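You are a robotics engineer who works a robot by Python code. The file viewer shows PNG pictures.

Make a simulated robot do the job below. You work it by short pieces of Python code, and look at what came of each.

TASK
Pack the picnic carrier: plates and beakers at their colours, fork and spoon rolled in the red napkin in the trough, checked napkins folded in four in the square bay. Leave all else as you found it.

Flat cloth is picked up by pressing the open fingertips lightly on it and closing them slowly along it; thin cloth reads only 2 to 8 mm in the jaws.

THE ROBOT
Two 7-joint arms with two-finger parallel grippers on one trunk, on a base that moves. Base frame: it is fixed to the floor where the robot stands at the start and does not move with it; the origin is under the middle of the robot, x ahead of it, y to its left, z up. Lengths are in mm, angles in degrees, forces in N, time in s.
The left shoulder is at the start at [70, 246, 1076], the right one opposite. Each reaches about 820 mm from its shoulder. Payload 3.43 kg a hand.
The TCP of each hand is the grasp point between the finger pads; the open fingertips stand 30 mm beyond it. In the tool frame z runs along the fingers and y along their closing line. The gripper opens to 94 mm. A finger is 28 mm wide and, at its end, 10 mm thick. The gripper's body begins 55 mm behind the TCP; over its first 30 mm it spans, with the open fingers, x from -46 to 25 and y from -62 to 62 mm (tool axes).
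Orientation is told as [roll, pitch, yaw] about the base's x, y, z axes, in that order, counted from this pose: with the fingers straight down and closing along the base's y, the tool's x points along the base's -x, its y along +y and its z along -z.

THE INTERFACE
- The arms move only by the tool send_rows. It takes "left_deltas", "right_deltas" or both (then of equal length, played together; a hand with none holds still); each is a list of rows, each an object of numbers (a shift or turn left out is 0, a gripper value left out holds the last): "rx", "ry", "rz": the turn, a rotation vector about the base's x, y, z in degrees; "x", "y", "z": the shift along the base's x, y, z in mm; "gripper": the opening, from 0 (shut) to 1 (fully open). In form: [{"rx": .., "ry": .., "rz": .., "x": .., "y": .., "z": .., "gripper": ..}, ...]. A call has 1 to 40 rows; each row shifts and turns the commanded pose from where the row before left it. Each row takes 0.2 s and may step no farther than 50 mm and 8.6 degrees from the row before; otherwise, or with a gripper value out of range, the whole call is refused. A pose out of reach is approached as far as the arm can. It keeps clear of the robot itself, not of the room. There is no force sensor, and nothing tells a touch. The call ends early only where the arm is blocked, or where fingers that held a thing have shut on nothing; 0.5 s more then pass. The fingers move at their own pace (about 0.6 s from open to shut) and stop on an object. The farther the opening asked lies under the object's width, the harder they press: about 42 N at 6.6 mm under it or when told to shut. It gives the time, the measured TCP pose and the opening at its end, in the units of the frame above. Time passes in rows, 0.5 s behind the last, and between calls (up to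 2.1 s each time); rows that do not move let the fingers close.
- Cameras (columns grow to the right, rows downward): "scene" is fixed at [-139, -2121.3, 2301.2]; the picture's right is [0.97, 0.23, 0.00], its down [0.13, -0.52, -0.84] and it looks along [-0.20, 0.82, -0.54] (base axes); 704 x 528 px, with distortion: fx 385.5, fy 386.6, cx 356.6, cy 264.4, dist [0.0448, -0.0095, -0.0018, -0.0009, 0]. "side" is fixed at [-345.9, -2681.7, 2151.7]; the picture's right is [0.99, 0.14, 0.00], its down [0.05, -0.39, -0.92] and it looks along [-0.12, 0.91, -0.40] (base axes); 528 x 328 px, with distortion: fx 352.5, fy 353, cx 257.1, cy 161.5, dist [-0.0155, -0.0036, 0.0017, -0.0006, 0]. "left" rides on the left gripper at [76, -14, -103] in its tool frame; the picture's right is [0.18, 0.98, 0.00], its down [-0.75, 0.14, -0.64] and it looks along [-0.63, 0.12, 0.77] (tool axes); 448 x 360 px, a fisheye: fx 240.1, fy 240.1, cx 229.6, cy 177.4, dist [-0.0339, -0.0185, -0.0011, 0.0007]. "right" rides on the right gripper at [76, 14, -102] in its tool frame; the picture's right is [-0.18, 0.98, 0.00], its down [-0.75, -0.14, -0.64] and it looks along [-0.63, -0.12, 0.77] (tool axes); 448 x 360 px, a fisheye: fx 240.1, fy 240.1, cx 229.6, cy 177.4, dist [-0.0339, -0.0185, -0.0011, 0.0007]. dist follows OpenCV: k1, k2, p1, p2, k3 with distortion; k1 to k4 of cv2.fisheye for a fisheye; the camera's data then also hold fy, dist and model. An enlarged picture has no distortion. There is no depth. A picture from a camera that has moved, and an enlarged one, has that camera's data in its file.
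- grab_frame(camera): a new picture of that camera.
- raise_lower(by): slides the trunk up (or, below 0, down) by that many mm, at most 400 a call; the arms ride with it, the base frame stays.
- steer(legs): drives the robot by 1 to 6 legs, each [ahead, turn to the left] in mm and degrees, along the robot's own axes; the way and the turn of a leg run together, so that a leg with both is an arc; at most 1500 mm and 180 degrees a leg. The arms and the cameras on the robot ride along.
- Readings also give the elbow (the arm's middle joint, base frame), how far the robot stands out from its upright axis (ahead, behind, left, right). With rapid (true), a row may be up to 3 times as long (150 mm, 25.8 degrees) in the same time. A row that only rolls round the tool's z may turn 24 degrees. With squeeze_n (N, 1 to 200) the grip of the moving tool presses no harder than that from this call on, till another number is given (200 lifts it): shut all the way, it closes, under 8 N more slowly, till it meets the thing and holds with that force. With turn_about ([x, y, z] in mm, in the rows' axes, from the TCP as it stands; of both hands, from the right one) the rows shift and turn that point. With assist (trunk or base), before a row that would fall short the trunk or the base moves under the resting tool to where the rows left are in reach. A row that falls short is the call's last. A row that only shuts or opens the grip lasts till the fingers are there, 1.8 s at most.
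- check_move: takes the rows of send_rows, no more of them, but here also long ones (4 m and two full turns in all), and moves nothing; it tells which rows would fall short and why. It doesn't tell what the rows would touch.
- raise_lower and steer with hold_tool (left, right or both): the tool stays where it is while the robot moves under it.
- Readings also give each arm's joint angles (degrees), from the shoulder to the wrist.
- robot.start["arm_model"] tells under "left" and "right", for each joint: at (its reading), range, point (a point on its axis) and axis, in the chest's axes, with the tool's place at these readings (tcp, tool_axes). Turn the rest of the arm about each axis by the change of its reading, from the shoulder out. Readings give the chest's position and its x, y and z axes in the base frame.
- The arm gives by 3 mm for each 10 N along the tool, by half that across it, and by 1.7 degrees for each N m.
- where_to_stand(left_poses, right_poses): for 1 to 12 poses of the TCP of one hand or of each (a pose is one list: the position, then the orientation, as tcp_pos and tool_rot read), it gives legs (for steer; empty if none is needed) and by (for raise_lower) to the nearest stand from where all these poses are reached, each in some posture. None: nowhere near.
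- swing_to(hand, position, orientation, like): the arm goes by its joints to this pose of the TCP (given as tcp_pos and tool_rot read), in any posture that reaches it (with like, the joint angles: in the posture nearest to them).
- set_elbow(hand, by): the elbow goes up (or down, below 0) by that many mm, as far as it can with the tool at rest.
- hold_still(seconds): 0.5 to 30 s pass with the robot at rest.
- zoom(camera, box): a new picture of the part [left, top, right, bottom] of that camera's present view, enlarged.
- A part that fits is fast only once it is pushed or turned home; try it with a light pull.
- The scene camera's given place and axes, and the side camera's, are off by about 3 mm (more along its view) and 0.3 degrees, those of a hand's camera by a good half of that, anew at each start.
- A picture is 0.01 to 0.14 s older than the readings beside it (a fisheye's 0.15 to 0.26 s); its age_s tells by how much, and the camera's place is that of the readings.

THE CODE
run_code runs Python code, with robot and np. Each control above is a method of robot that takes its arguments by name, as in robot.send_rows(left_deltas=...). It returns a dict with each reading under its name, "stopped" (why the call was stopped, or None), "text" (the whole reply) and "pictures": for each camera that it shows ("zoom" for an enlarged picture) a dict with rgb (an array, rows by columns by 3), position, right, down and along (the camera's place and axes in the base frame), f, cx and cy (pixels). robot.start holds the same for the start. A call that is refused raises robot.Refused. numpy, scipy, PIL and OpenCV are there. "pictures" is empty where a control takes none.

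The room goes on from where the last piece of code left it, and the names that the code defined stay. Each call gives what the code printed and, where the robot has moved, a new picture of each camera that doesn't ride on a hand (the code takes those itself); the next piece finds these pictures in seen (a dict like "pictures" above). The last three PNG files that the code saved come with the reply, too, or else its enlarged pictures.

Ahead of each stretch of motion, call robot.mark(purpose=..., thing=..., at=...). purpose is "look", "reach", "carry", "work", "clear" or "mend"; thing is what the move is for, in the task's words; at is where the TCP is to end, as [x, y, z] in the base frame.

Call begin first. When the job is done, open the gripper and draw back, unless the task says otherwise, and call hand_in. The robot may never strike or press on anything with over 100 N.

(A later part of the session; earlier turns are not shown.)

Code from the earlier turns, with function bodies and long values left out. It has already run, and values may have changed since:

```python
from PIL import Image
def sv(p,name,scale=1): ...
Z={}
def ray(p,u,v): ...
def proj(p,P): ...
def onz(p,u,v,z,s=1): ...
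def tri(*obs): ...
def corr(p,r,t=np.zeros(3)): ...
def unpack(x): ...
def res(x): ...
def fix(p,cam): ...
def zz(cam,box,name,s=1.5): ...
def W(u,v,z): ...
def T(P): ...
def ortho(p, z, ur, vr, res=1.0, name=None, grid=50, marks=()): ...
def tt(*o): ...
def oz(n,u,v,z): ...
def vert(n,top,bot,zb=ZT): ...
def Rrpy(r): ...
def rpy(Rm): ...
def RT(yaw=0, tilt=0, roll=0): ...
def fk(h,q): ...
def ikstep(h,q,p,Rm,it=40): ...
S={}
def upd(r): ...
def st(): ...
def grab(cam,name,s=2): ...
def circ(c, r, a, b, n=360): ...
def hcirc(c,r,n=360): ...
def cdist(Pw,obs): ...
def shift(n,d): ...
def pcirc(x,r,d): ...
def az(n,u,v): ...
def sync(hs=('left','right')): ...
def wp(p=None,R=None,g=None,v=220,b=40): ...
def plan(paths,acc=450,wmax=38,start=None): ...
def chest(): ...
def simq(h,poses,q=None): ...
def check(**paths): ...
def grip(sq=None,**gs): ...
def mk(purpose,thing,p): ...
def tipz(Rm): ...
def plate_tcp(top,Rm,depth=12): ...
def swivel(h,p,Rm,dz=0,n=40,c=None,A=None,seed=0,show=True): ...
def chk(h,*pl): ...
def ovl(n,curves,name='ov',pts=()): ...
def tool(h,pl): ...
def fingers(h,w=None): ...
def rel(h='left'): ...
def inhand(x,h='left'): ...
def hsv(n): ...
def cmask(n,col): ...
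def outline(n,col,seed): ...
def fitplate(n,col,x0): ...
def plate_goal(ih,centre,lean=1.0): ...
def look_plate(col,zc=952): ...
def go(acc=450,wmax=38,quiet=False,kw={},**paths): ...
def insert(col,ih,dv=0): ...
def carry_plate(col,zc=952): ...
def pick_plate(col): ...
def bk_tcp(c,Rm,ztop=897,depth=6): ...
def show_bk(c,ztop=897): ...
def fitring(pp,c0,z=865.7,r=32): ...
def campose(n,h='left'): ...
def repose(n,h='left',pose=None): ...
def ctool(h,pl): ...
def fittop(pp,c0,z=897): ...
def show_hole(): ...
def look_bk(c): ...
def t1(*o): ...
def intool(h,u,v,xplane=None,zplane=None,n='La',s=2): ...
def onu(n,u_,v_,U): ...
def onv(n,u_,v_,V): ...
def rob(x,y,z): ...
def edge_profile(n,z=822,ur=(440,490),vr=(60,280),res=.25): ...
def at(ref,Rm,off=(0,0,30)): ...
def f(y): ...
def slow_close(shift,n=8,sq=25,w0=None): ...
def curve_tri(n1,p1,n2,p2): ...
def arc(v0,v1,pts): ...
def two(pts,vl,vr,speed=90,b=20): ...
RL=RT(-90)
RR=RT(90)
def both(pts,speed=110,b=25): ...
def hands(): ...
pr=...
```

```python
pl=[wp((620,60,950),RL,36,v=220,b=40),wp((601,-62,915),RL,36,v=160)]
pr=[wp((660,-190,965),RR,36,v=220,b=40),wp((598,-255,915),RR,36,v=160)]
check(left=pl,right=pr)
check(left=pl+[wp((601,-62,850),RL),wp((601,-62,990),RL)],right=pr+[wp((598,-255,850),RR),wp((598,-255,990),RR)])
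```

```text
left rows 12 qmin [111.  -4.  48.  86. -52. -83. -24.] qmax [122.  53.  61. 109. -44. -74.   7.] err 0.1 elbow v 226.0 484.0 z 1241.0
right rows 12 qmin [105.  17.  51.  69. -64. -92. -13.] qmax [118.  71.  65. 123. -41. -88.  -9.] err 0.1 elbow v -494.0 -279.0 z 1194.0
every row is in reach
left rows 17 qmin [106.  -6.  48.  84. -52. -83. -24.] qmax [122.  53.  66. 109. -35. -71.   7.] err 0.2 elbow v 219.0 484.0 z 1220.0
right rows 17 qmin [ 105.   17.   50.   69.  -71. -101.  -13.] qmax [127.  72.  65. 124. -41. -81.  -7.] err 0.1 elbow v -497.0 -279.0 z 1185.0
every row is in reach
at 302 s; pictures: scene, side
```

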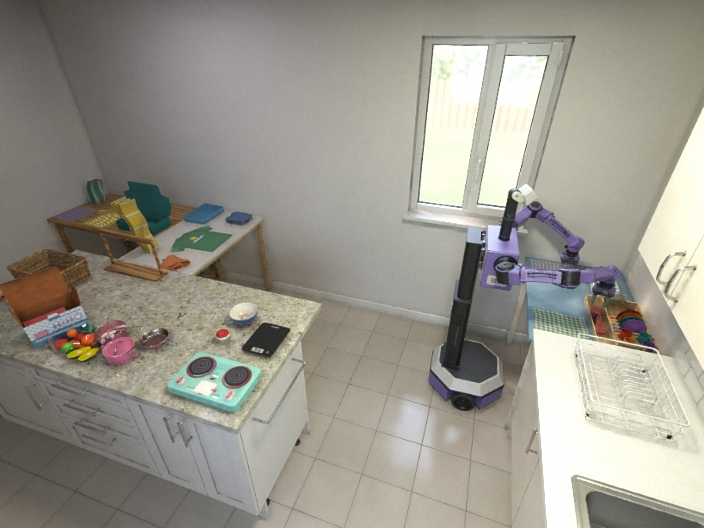

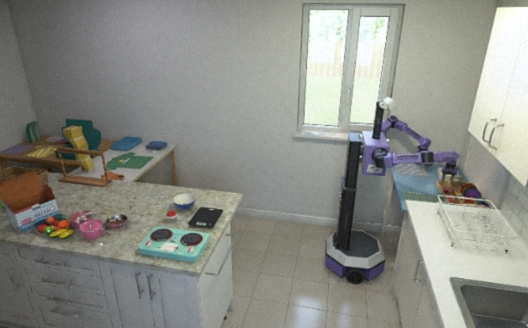

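```python
mk('reach','green checked napkin',(598,-255,850))
go(left=pl,right=pr)
grab('left','L0'); grab('right','R0')
for n,h in (('L0','left'),('R0','right')): repose(n,h,(np.array(S[h+'_tcp_pos']),Rrpy(S[h+'_tool_rot'])))
ortho(Z['L0'],821,(430,770),(-170,20),0.4,'oa',grid=20)
ortho(Z['R0'],821,(430,770),(-330,-150),0.4,'ob',grid=20)
hands()
Image.fromarray(np.hstack([np.array(Image.open(n+'.png')) for n in ('oa','ob')])).save('o1.png')
```

```text
left at [602.2 -62.2 914. ] err [ 1.2 -0.2 -1. ] w 36.8 elb [ 501.  227. 1240.] q [110, -4, 62, 86, -44, -76, 7] cz 1157.0
right at [ 597.8 -255.9  914.4] err [-0.2 -0.9 -0.6] w 35.2 elb [ 377. -495. 1190.] q [115, 71, 54, 123, -64, -90, -11] cz 1157.0
at 305 s; pictures: scene, side, ob.png, both.png, o1.png
```

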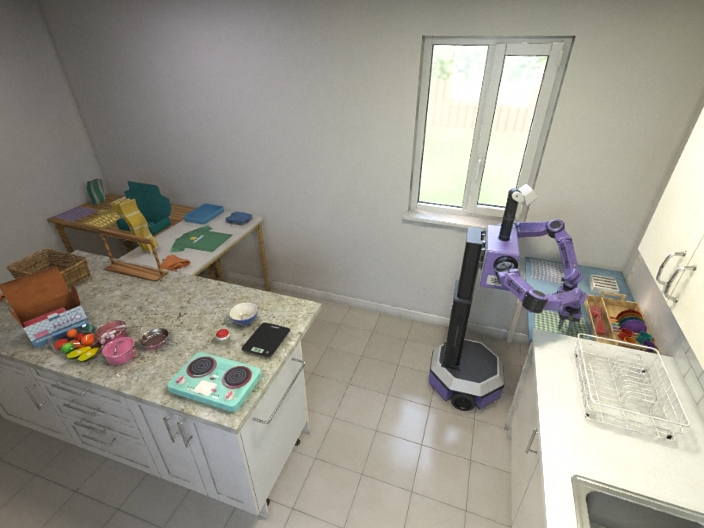

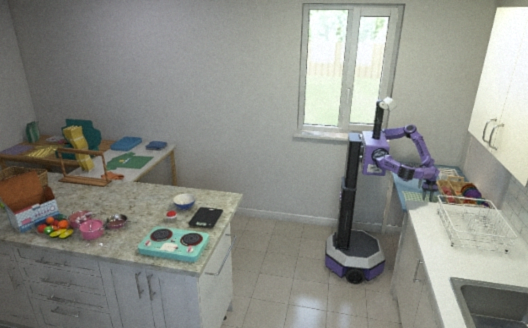

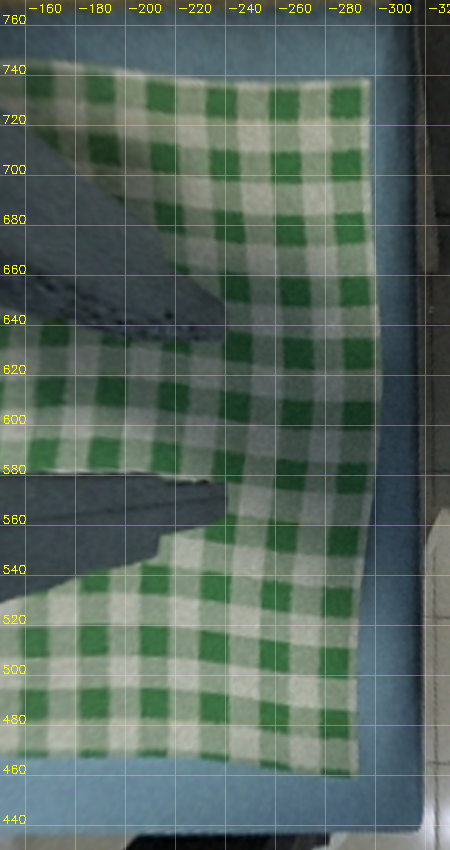

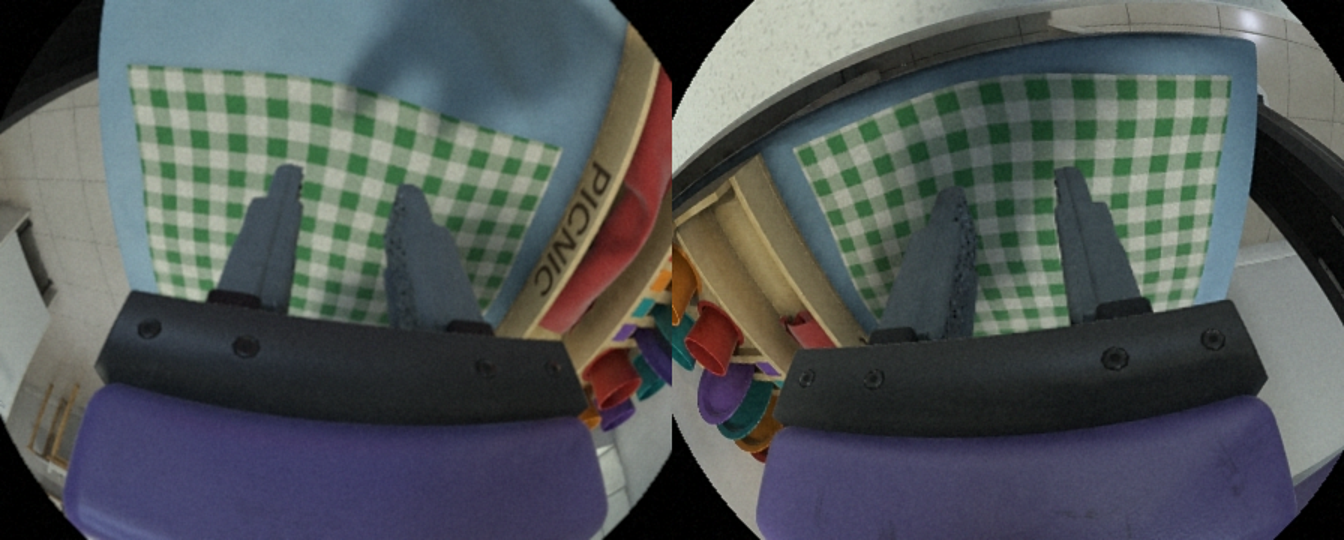

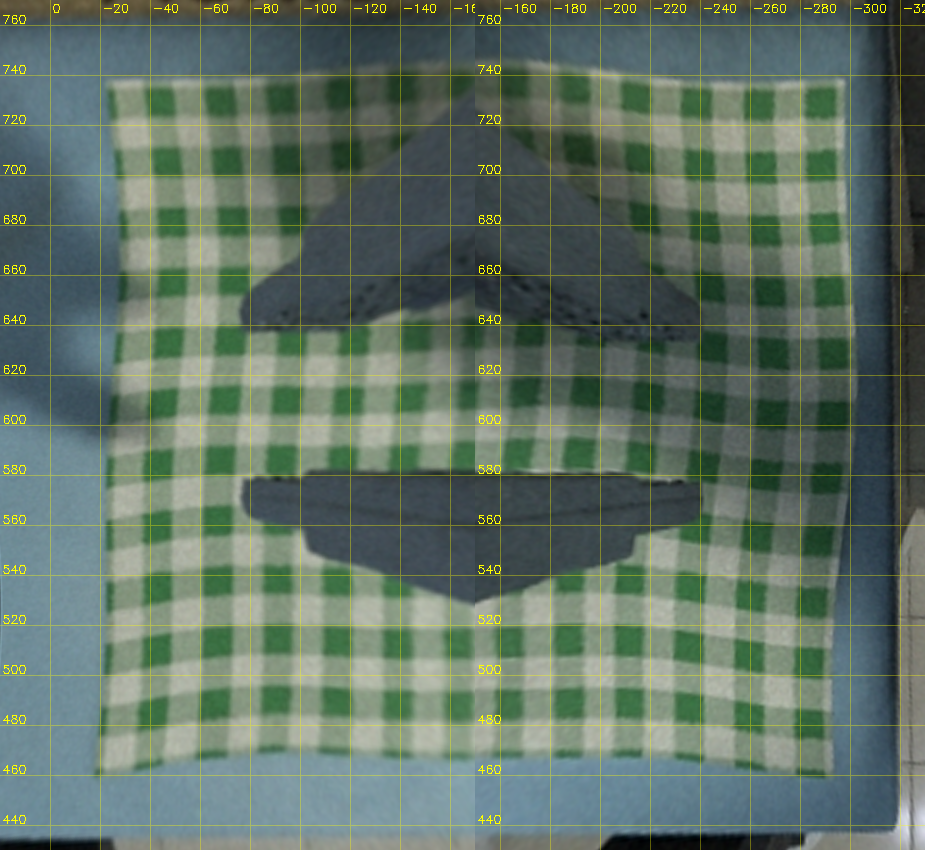

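```python
pl=[wp((601.3,-64,872),RL,36,v=90,b=5),wp((601.3,-64,850.4),RL,36,v=40)]
pr=[wp((599.7,-259,872),RR,36,v=90,b=5),wp((599.7,-259,850.2),RR,36,v=40)]
go(left=pl,right=pr)
slow_close(dict(left=(0,0,0),right=(0,0,0)),n=7,sq=25)
zz('scene',[520,295,610,345],'s0')
grab('left','L0'); grab('right','R0')
sv(Z['s0'],'s0.png',1.5); hands()
```

```text
left at [603.2 -64.3 851. ] err [ 1.9 -0.3  0.6] w 33.9 elb [ 507.  214. 1203.] q [102, -7, 57, 82, -51, -70, 6] cz 1157.1
right at [ 600.  -259.6  851.2] err [ 0.3 -0.6  1. ] w 34.9 elb [ 395. -487. 1178.] q [108, 68, 50, 119, -74, -78, -14] cz 1157.1
left width 1.9 at [602.5 -64.8 851. ] None
right width 1.9 at [ 599.3 -258.9  851.2] None
at 310 s; pictures: scene, side, R0.png, s0.png, both.png
```

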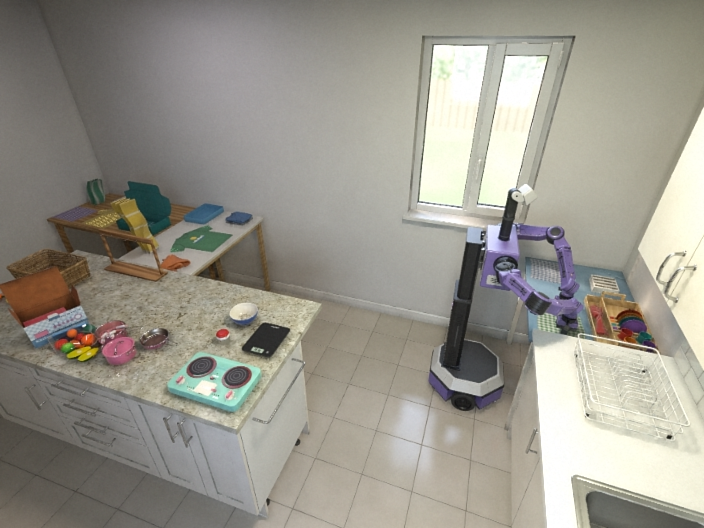

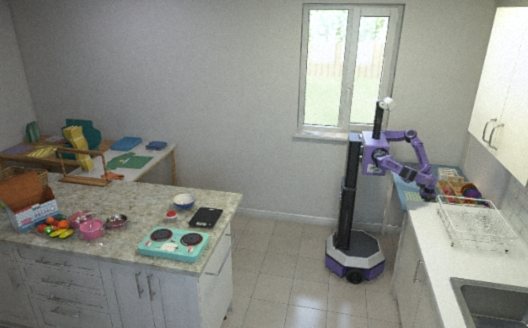

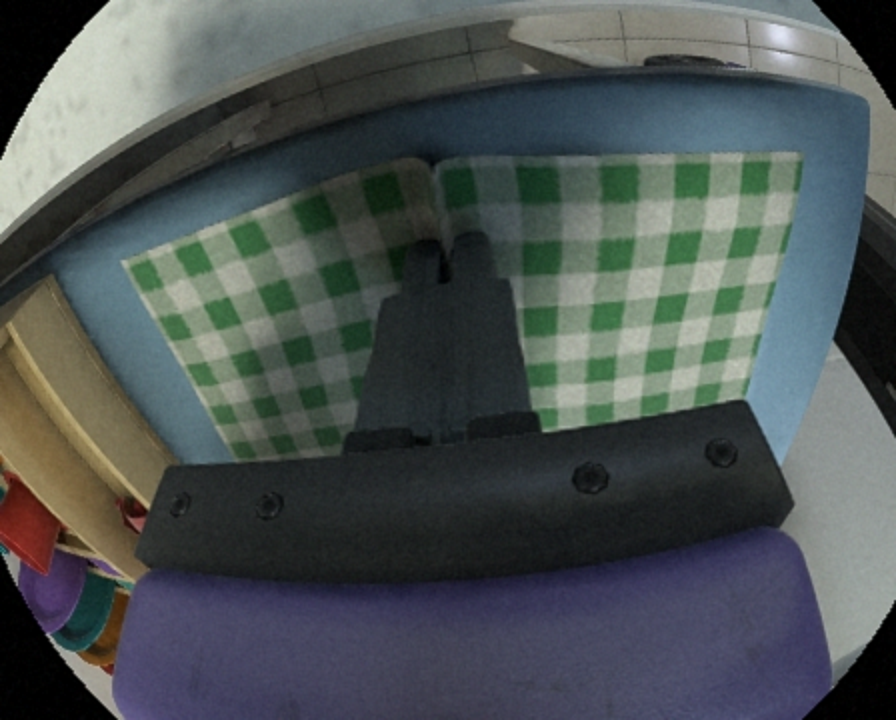

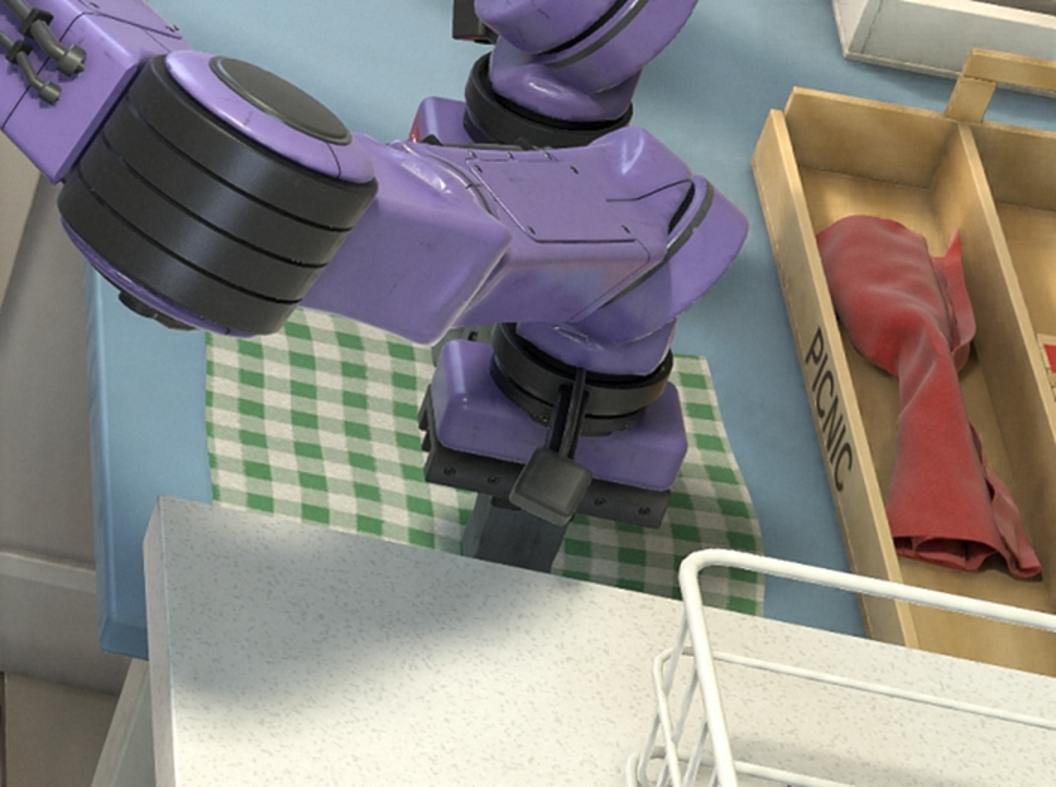

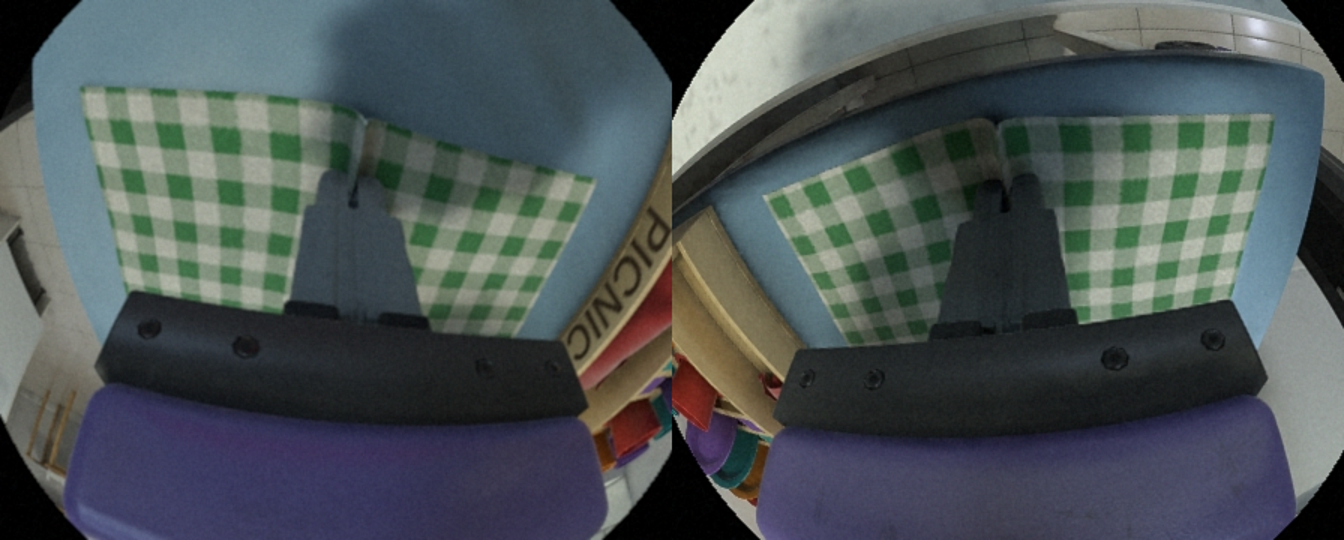

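```python
def pair(pts,sp,speed=120,b=25):
    "pts: (u,vcentre,z_tips,roll)"
    L_=[];R_=[]
    for u_,v_,z_,ro in pts:
        a,c=RT(-90,0,ro),RT(90,0,-ro)
        L_.append(wp(at((u_-1.3,v_+sp/2,z_),a),a,v=speed,b=b)); R_.append(wp(at((u_,v_-sp/2,z_),c),c,v=speed,b=b))
    return dict(left=L_,right=R_)
P=pair([(601,-161.5,930,0),(630,-120,965,0),(705,-15,965,5)],195,speed=120,b=30)
P2=pair([(718,-12,945,10),(690,-12,905,22),(650,-12,862,34),(616,-12,836,40)],195,speed=80,b=15)
check(left=P['left']+P2['left'],right=P['right']+P2['right'])
```

```text
left rows 26 qmin [ 104.   -7.   43.   83. -119.  -84.   -9.] qmax [118.  20.  65. 126. -37. -61.  61.] err 0.1 elbow v 215.0 349.0 z 1210.0
right rows 26 qmin [ 103.   37.   46.   99. -126.  -97.  -14.] qmax [122.  71.  63. 134. -48. -72.  53.] err 0.1 elbow v -495.0 -375.0 z 1180.0
every row is in reach
at 310 s; pictures: scene, side
```

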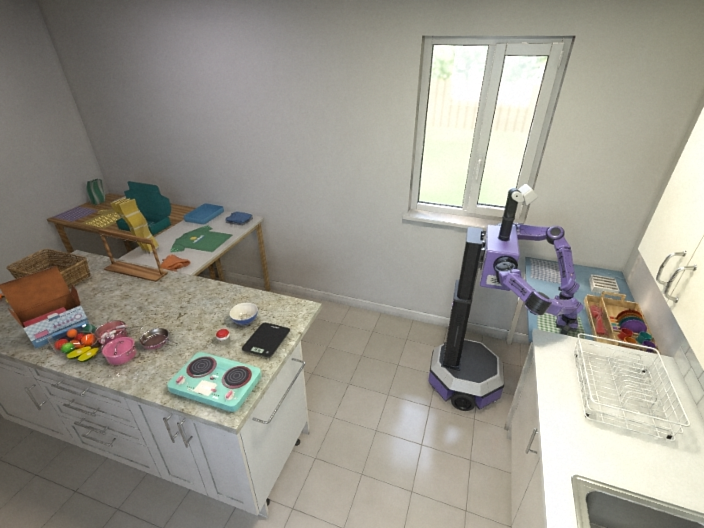

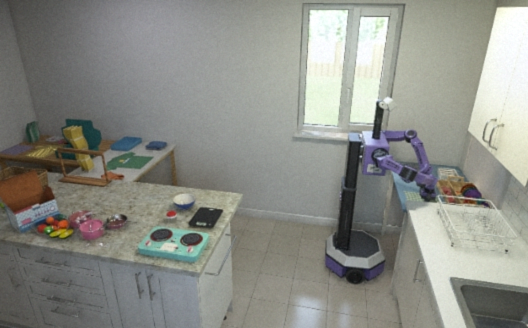

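```python
P=pair([(601,-161.5,930,0),(630,-120,965,0),(715,-12,960,5)],195,speed=120,b=30)
mk('work','fold green checked napkin',(712,-110,990))
go(**P)
zz('scene',[550,270,620,335],'s0')
grab('left','L0'); grab('right','R0')
sv(Z['s0'],'s0.png',1.5); zz('side',[405,160,460,205],'sd'); hands()
```

```text
left at [712.1  84.6 988.9] err [ 1.  -0.9 -1. ] w 1.9 elb [ 484.  331. 1263.] q [115, 17, 61, 84, -44, -84, -10] cz 1156.8
right at [ 712.1 -110.2  988.8] err [-0.3 -0.7 -1.1] w 1.9 elb [ 493. -369. 1245.] q [114, 36, 64, 96, -50, -88, -6] cz 1156.8
at 315 s; pictures: scene, side, s0.png, sd.png, both.png
```

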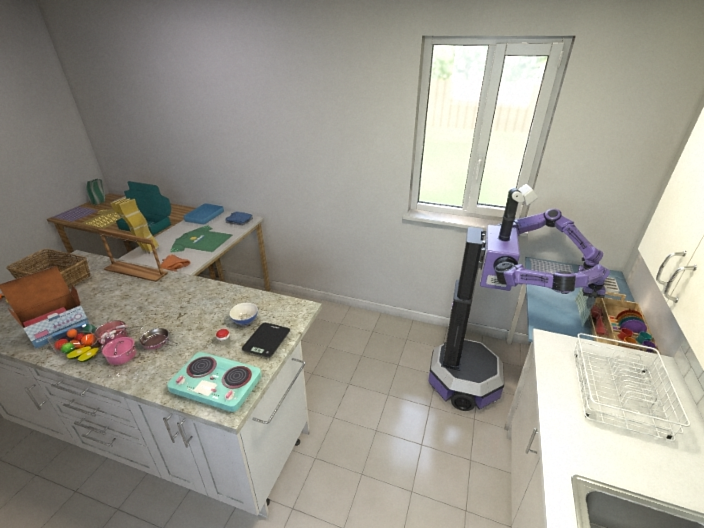

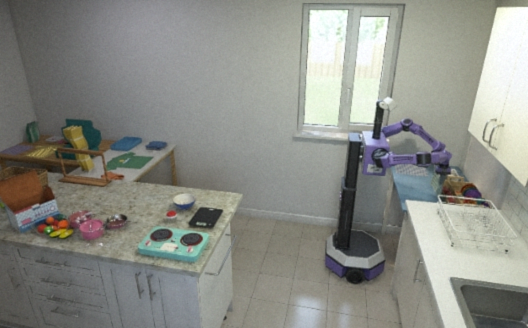

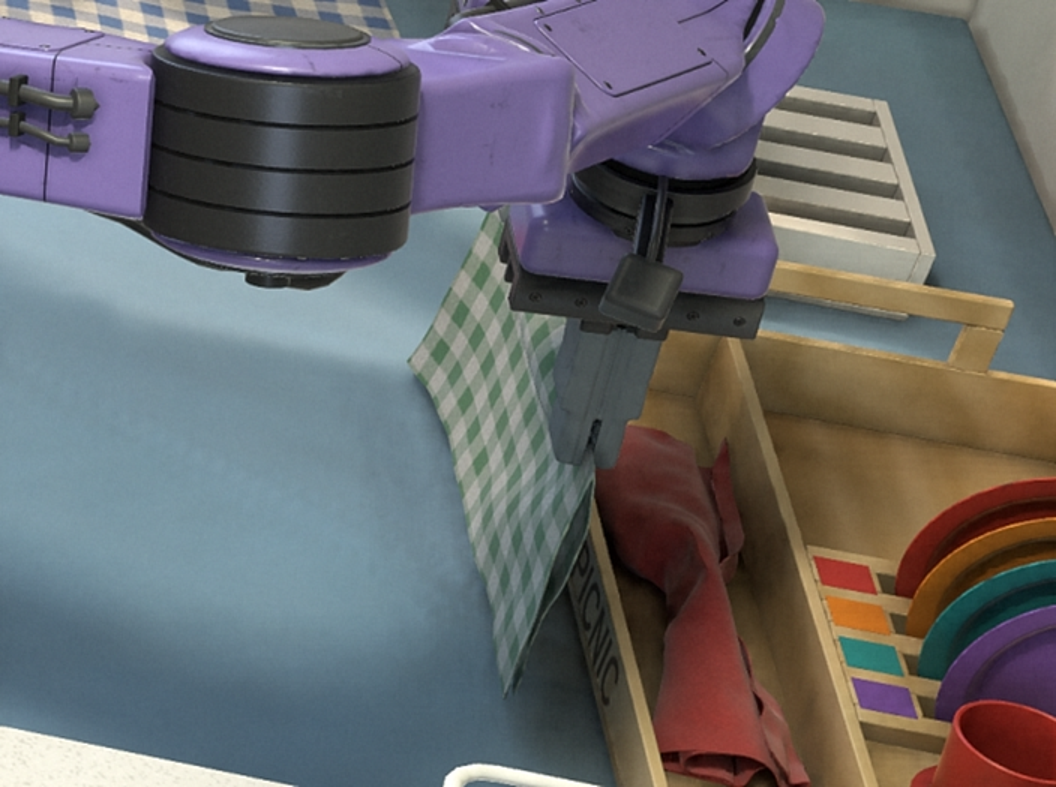

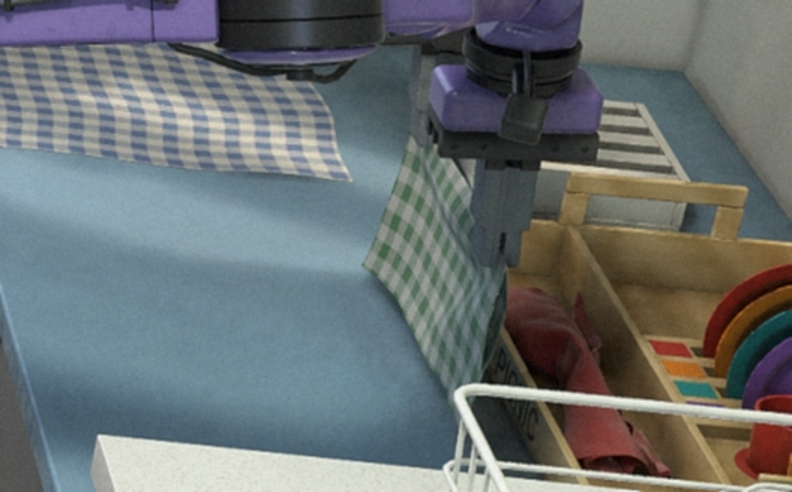

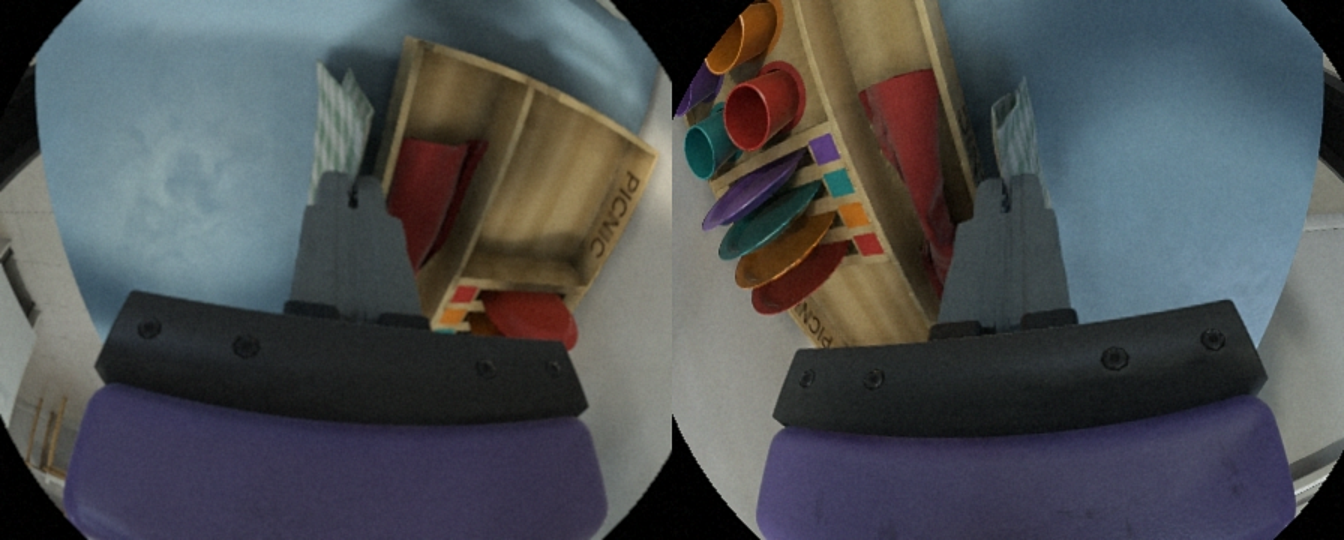

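```python
P2=pair([(695,-12,940,12),(662,-12,900,24),(628,-12,862,34),(598,-12,837,38)],195,speed=80,b=15)
check(**P2)
mk('work','fold green checked napkin',(580,-110,861))
go(**P2)
zz('scene',[530,280,610,335],'s0')
grab('left','L0'); grab('right','R0')
sv(Z['s0'],'s0.png',1.5); zz('side',[395,165,450,205],'sd'); hands()
```

```text
left rows 13 qmin [ 114.   13.   43.   88. -117.  -80.   -9.] qmax [121.  21.  61. 128. -47. -61.  62.] err 0.0 elbow v 315.0 352.0 z 1254.0
right rows 13 qmin [ 103.   37.   46.   99. -124.  -87.   -4.] qmax [115.  43.  63. 137. -54. -74.  54.] err 0.0 elbow v -403.0 -375.0 z 1191.0
every row is in reach
left at [580.5  84.9 860.3] err [ 2.3 -0.6 -0.3] w 1.9 elb [ 493.  324. 1244.] q [112, 14, 45, 128, -117, -75, 60] cz 1156.8
right at [ 580.1 -109.6  860.2] err [ 0.6 -0.1 -0.4] w 1.9 elb [ 494. -393. 1188.] q [102, 40, 47, 137, -124, -87, 53] cz 1156.8
at 318 s; pictures: scene, side, s0.png, sd.png, both.png
```

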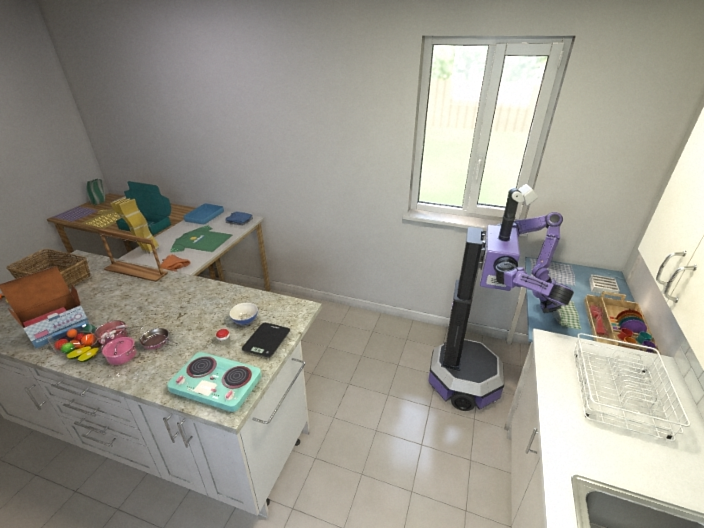

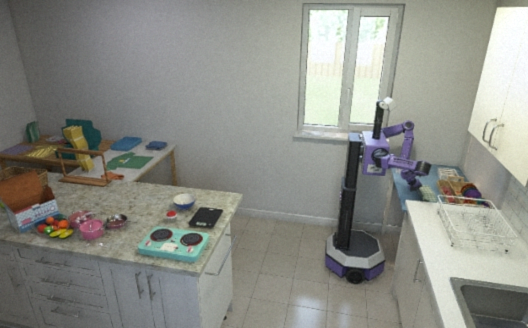

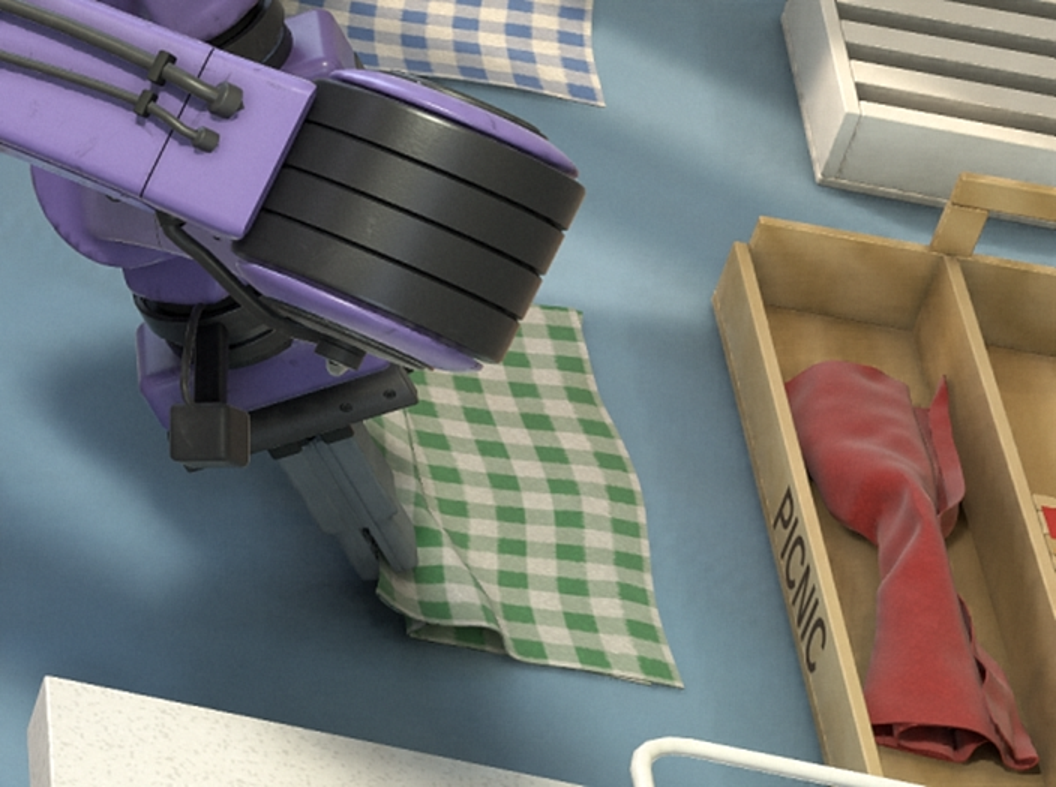

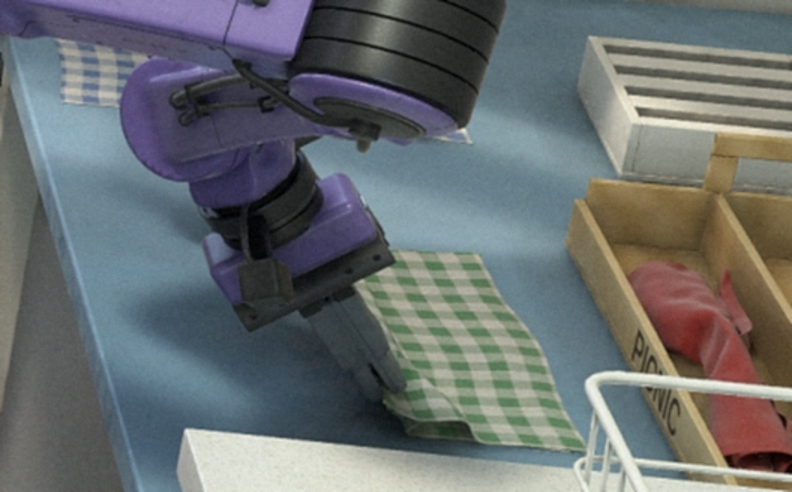

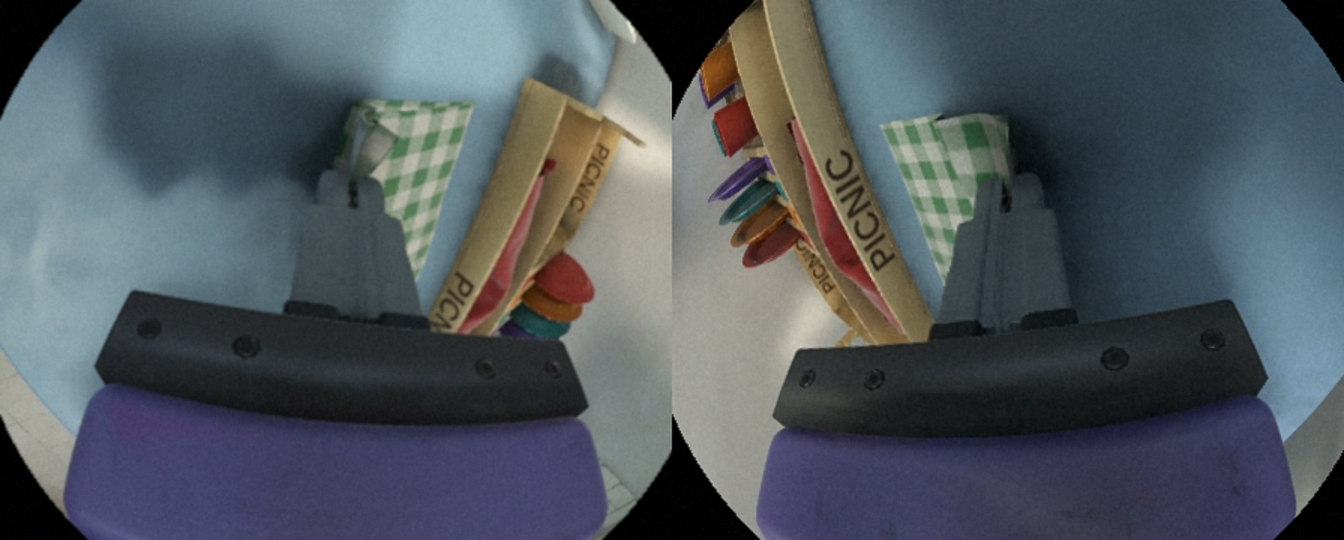

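```python
a,c=RT(-90,0,38),RT(90,0,-38)
a2,c2=RT(-90,0,33),RT(90,0,-33)
a3,c3=RT(-80,0,18),RT(90,0,-18)
R00=RT(0)
pl=[wp(at((596,85.5,838),a),a,16,v=2.5,b=0),wp(at((574,85.5,846),a2),a2,20,v=60,b=8),wp(at((572,78,885),a3),a3,30,v=100,b=20),wp((635,10,950),RT(-25),38,v=140,b=20),wp((648,-12,935),R00,38,v=100)]
pr=[wp(at((597.3,-109.5,838),c),c,16,v=2.5,b=0),wp(at((575,-109.5,846),c2),c2,20,v=60,b=8),wp(at((575,-120,885),c3),c3,30,v=100,b=20),wp((610,-215,960),RR,36,v=140,b=20),wp((615,-230,965),RR,36,v=100)]
check(left=pl,right=pr)
```

```text
left rows 20 qmin [ 112.   -1.   44.   84. -117.  -76.   42.] qmax [120.  18.  58. 131. -35. -69.  83.] err 0.2 elbow v 245.0 338.0 z 1245.0
right rows 20 qmin [ 102.   40.   47.  120. -124.  -92.   -9.] qmax [124.  64.  53. 140. -53. -78.  53.] err 0.2 elbow v -477.0 -393.0 z 1188.0
every row is in reach
at 318 s; pictures: scene, side
```

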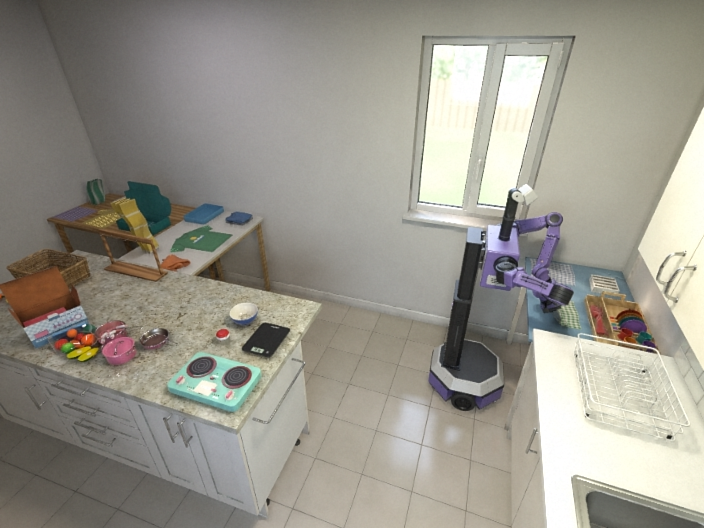

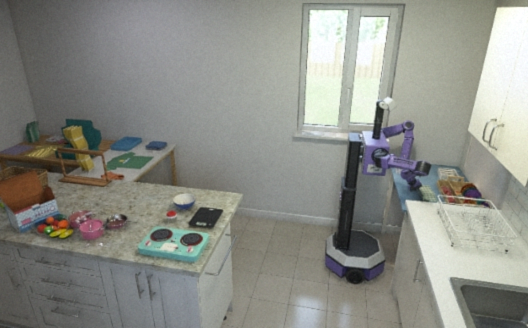

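```python
print([j['range'] for j in robot.start['arm_model']['left']['joints']] if 'joints' in robot.start['arm_model']['left'] else robot.start['arm_model']['left'].keys())
mk('clear','green checked napkin',(648,-12,935))
go(left=pl,right=pr)
zz('scene',[530,280,610,335],'s0')
grab('left','L0')
repose('L0','left',(np.array(S['left_tcp_pos']),Rrpy(S['left_tool_rot'])))
ortho(Z['L0'],823,(540,760),(-180,160),0.35,'oa',grid=20)
```

```text
dict_keys(['at', 'range', 'point', 'axis', 'slides', 'tcp', 'tool_axes'])
left at [649.7 -12.5 933.8] err [ 1.7 -0.5 -1.2] w 36.2 elb [ 490.  243. 1271.] q [117, -1, 53, 84, -34, -72, 82] cz 1156.2
right at [ 615.1 -230.3  964. ] err [ 0.1 -0.3 -1. ] w 35.8 elb [ 398. -478. 1223.] q [124, 64, 52, 120, -54, -92, -9] cz 1156.2
at 323 s; pictures: scene, side, s0.png, L0.png, oa.png
```

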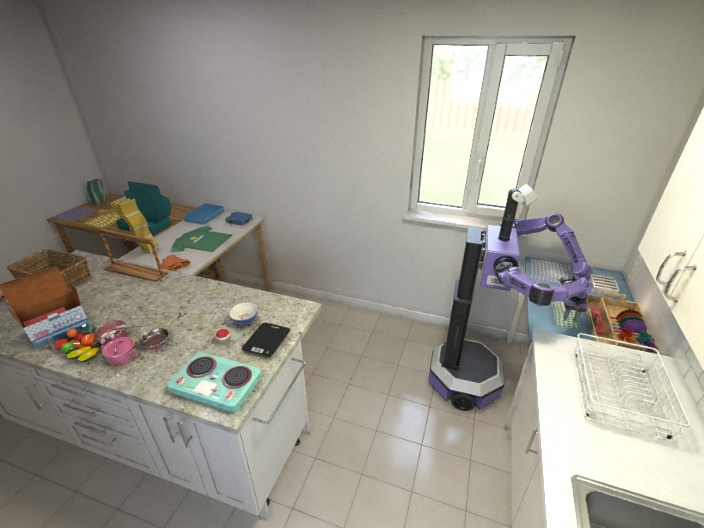

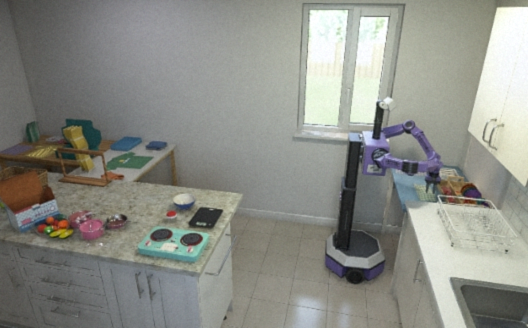

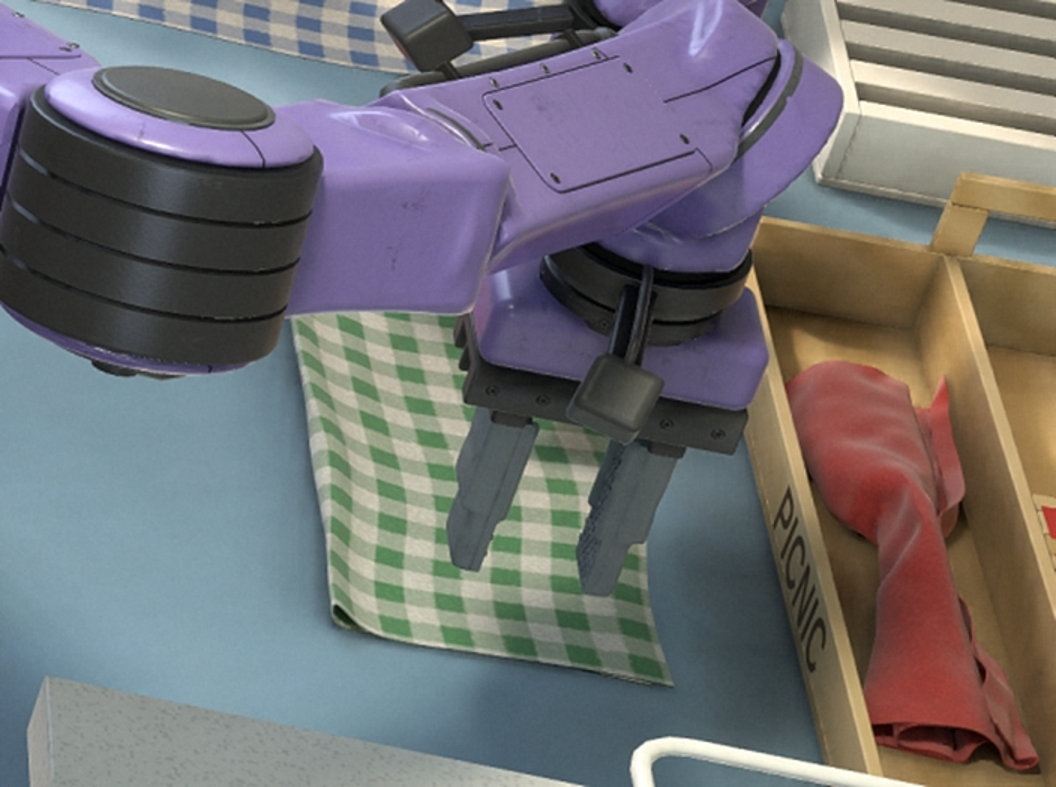

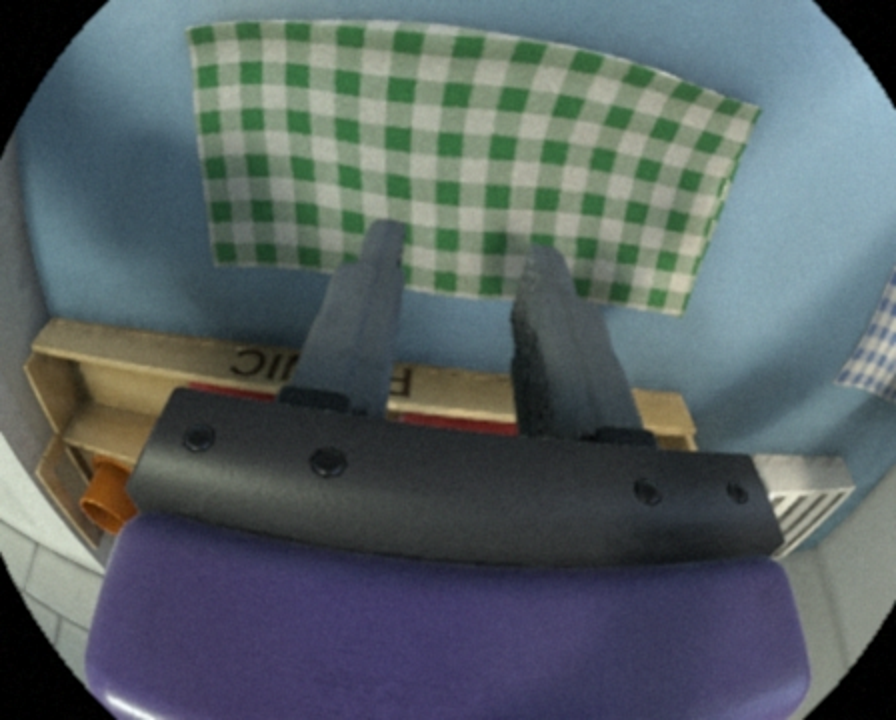

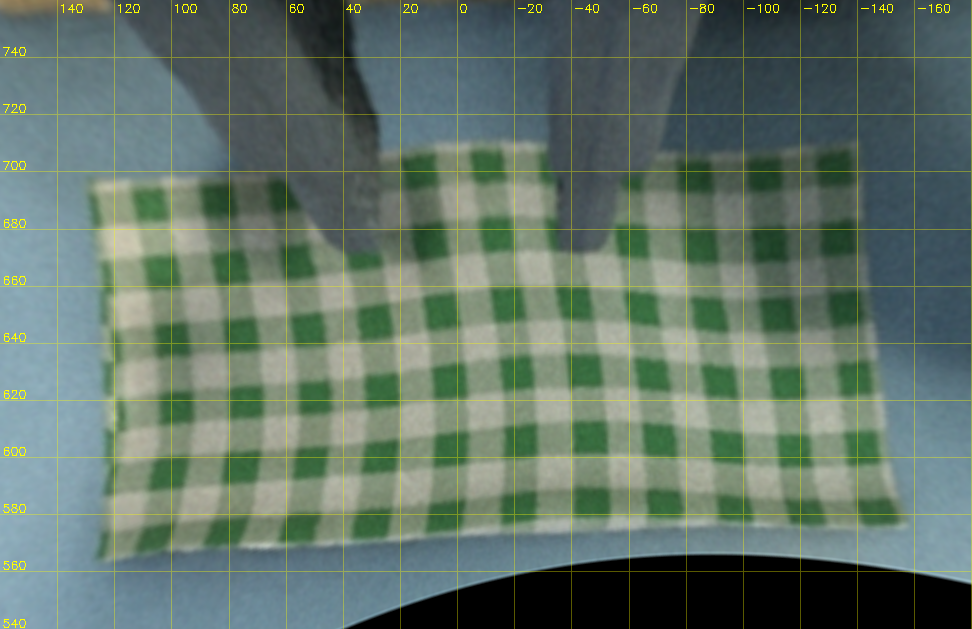

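```python
R3=RT(3)
mk('reach','green checked napkin',(639,-10.5,851))
pl=[wp((637.5,-10.2,875),R3,40,v=100,b=6),wp((637.5,-10.2,851.0),R3,40,v=40)]
go(left=pl)
slow_close(dict(left=(0,0,0)),n=8,sq=25)
zz('scene',[545,295,600,335],'s0')
grab('left','L0')
zz('left',[160,30,300,160],'lb',2)
```

```text
left at [638.9 -10.8 851.6] err [ 1.4 -0.6  0.6] w 39.0 elb [ 503.  228. 1235.] q [110, -5, 47, 83, -42, -61, 85] cz 1157.6
left width 1.9 at [639.2 -10.9 851.6] None
at 329 s; pictures: scene, side, s0.png, L0.png, lb.png
```

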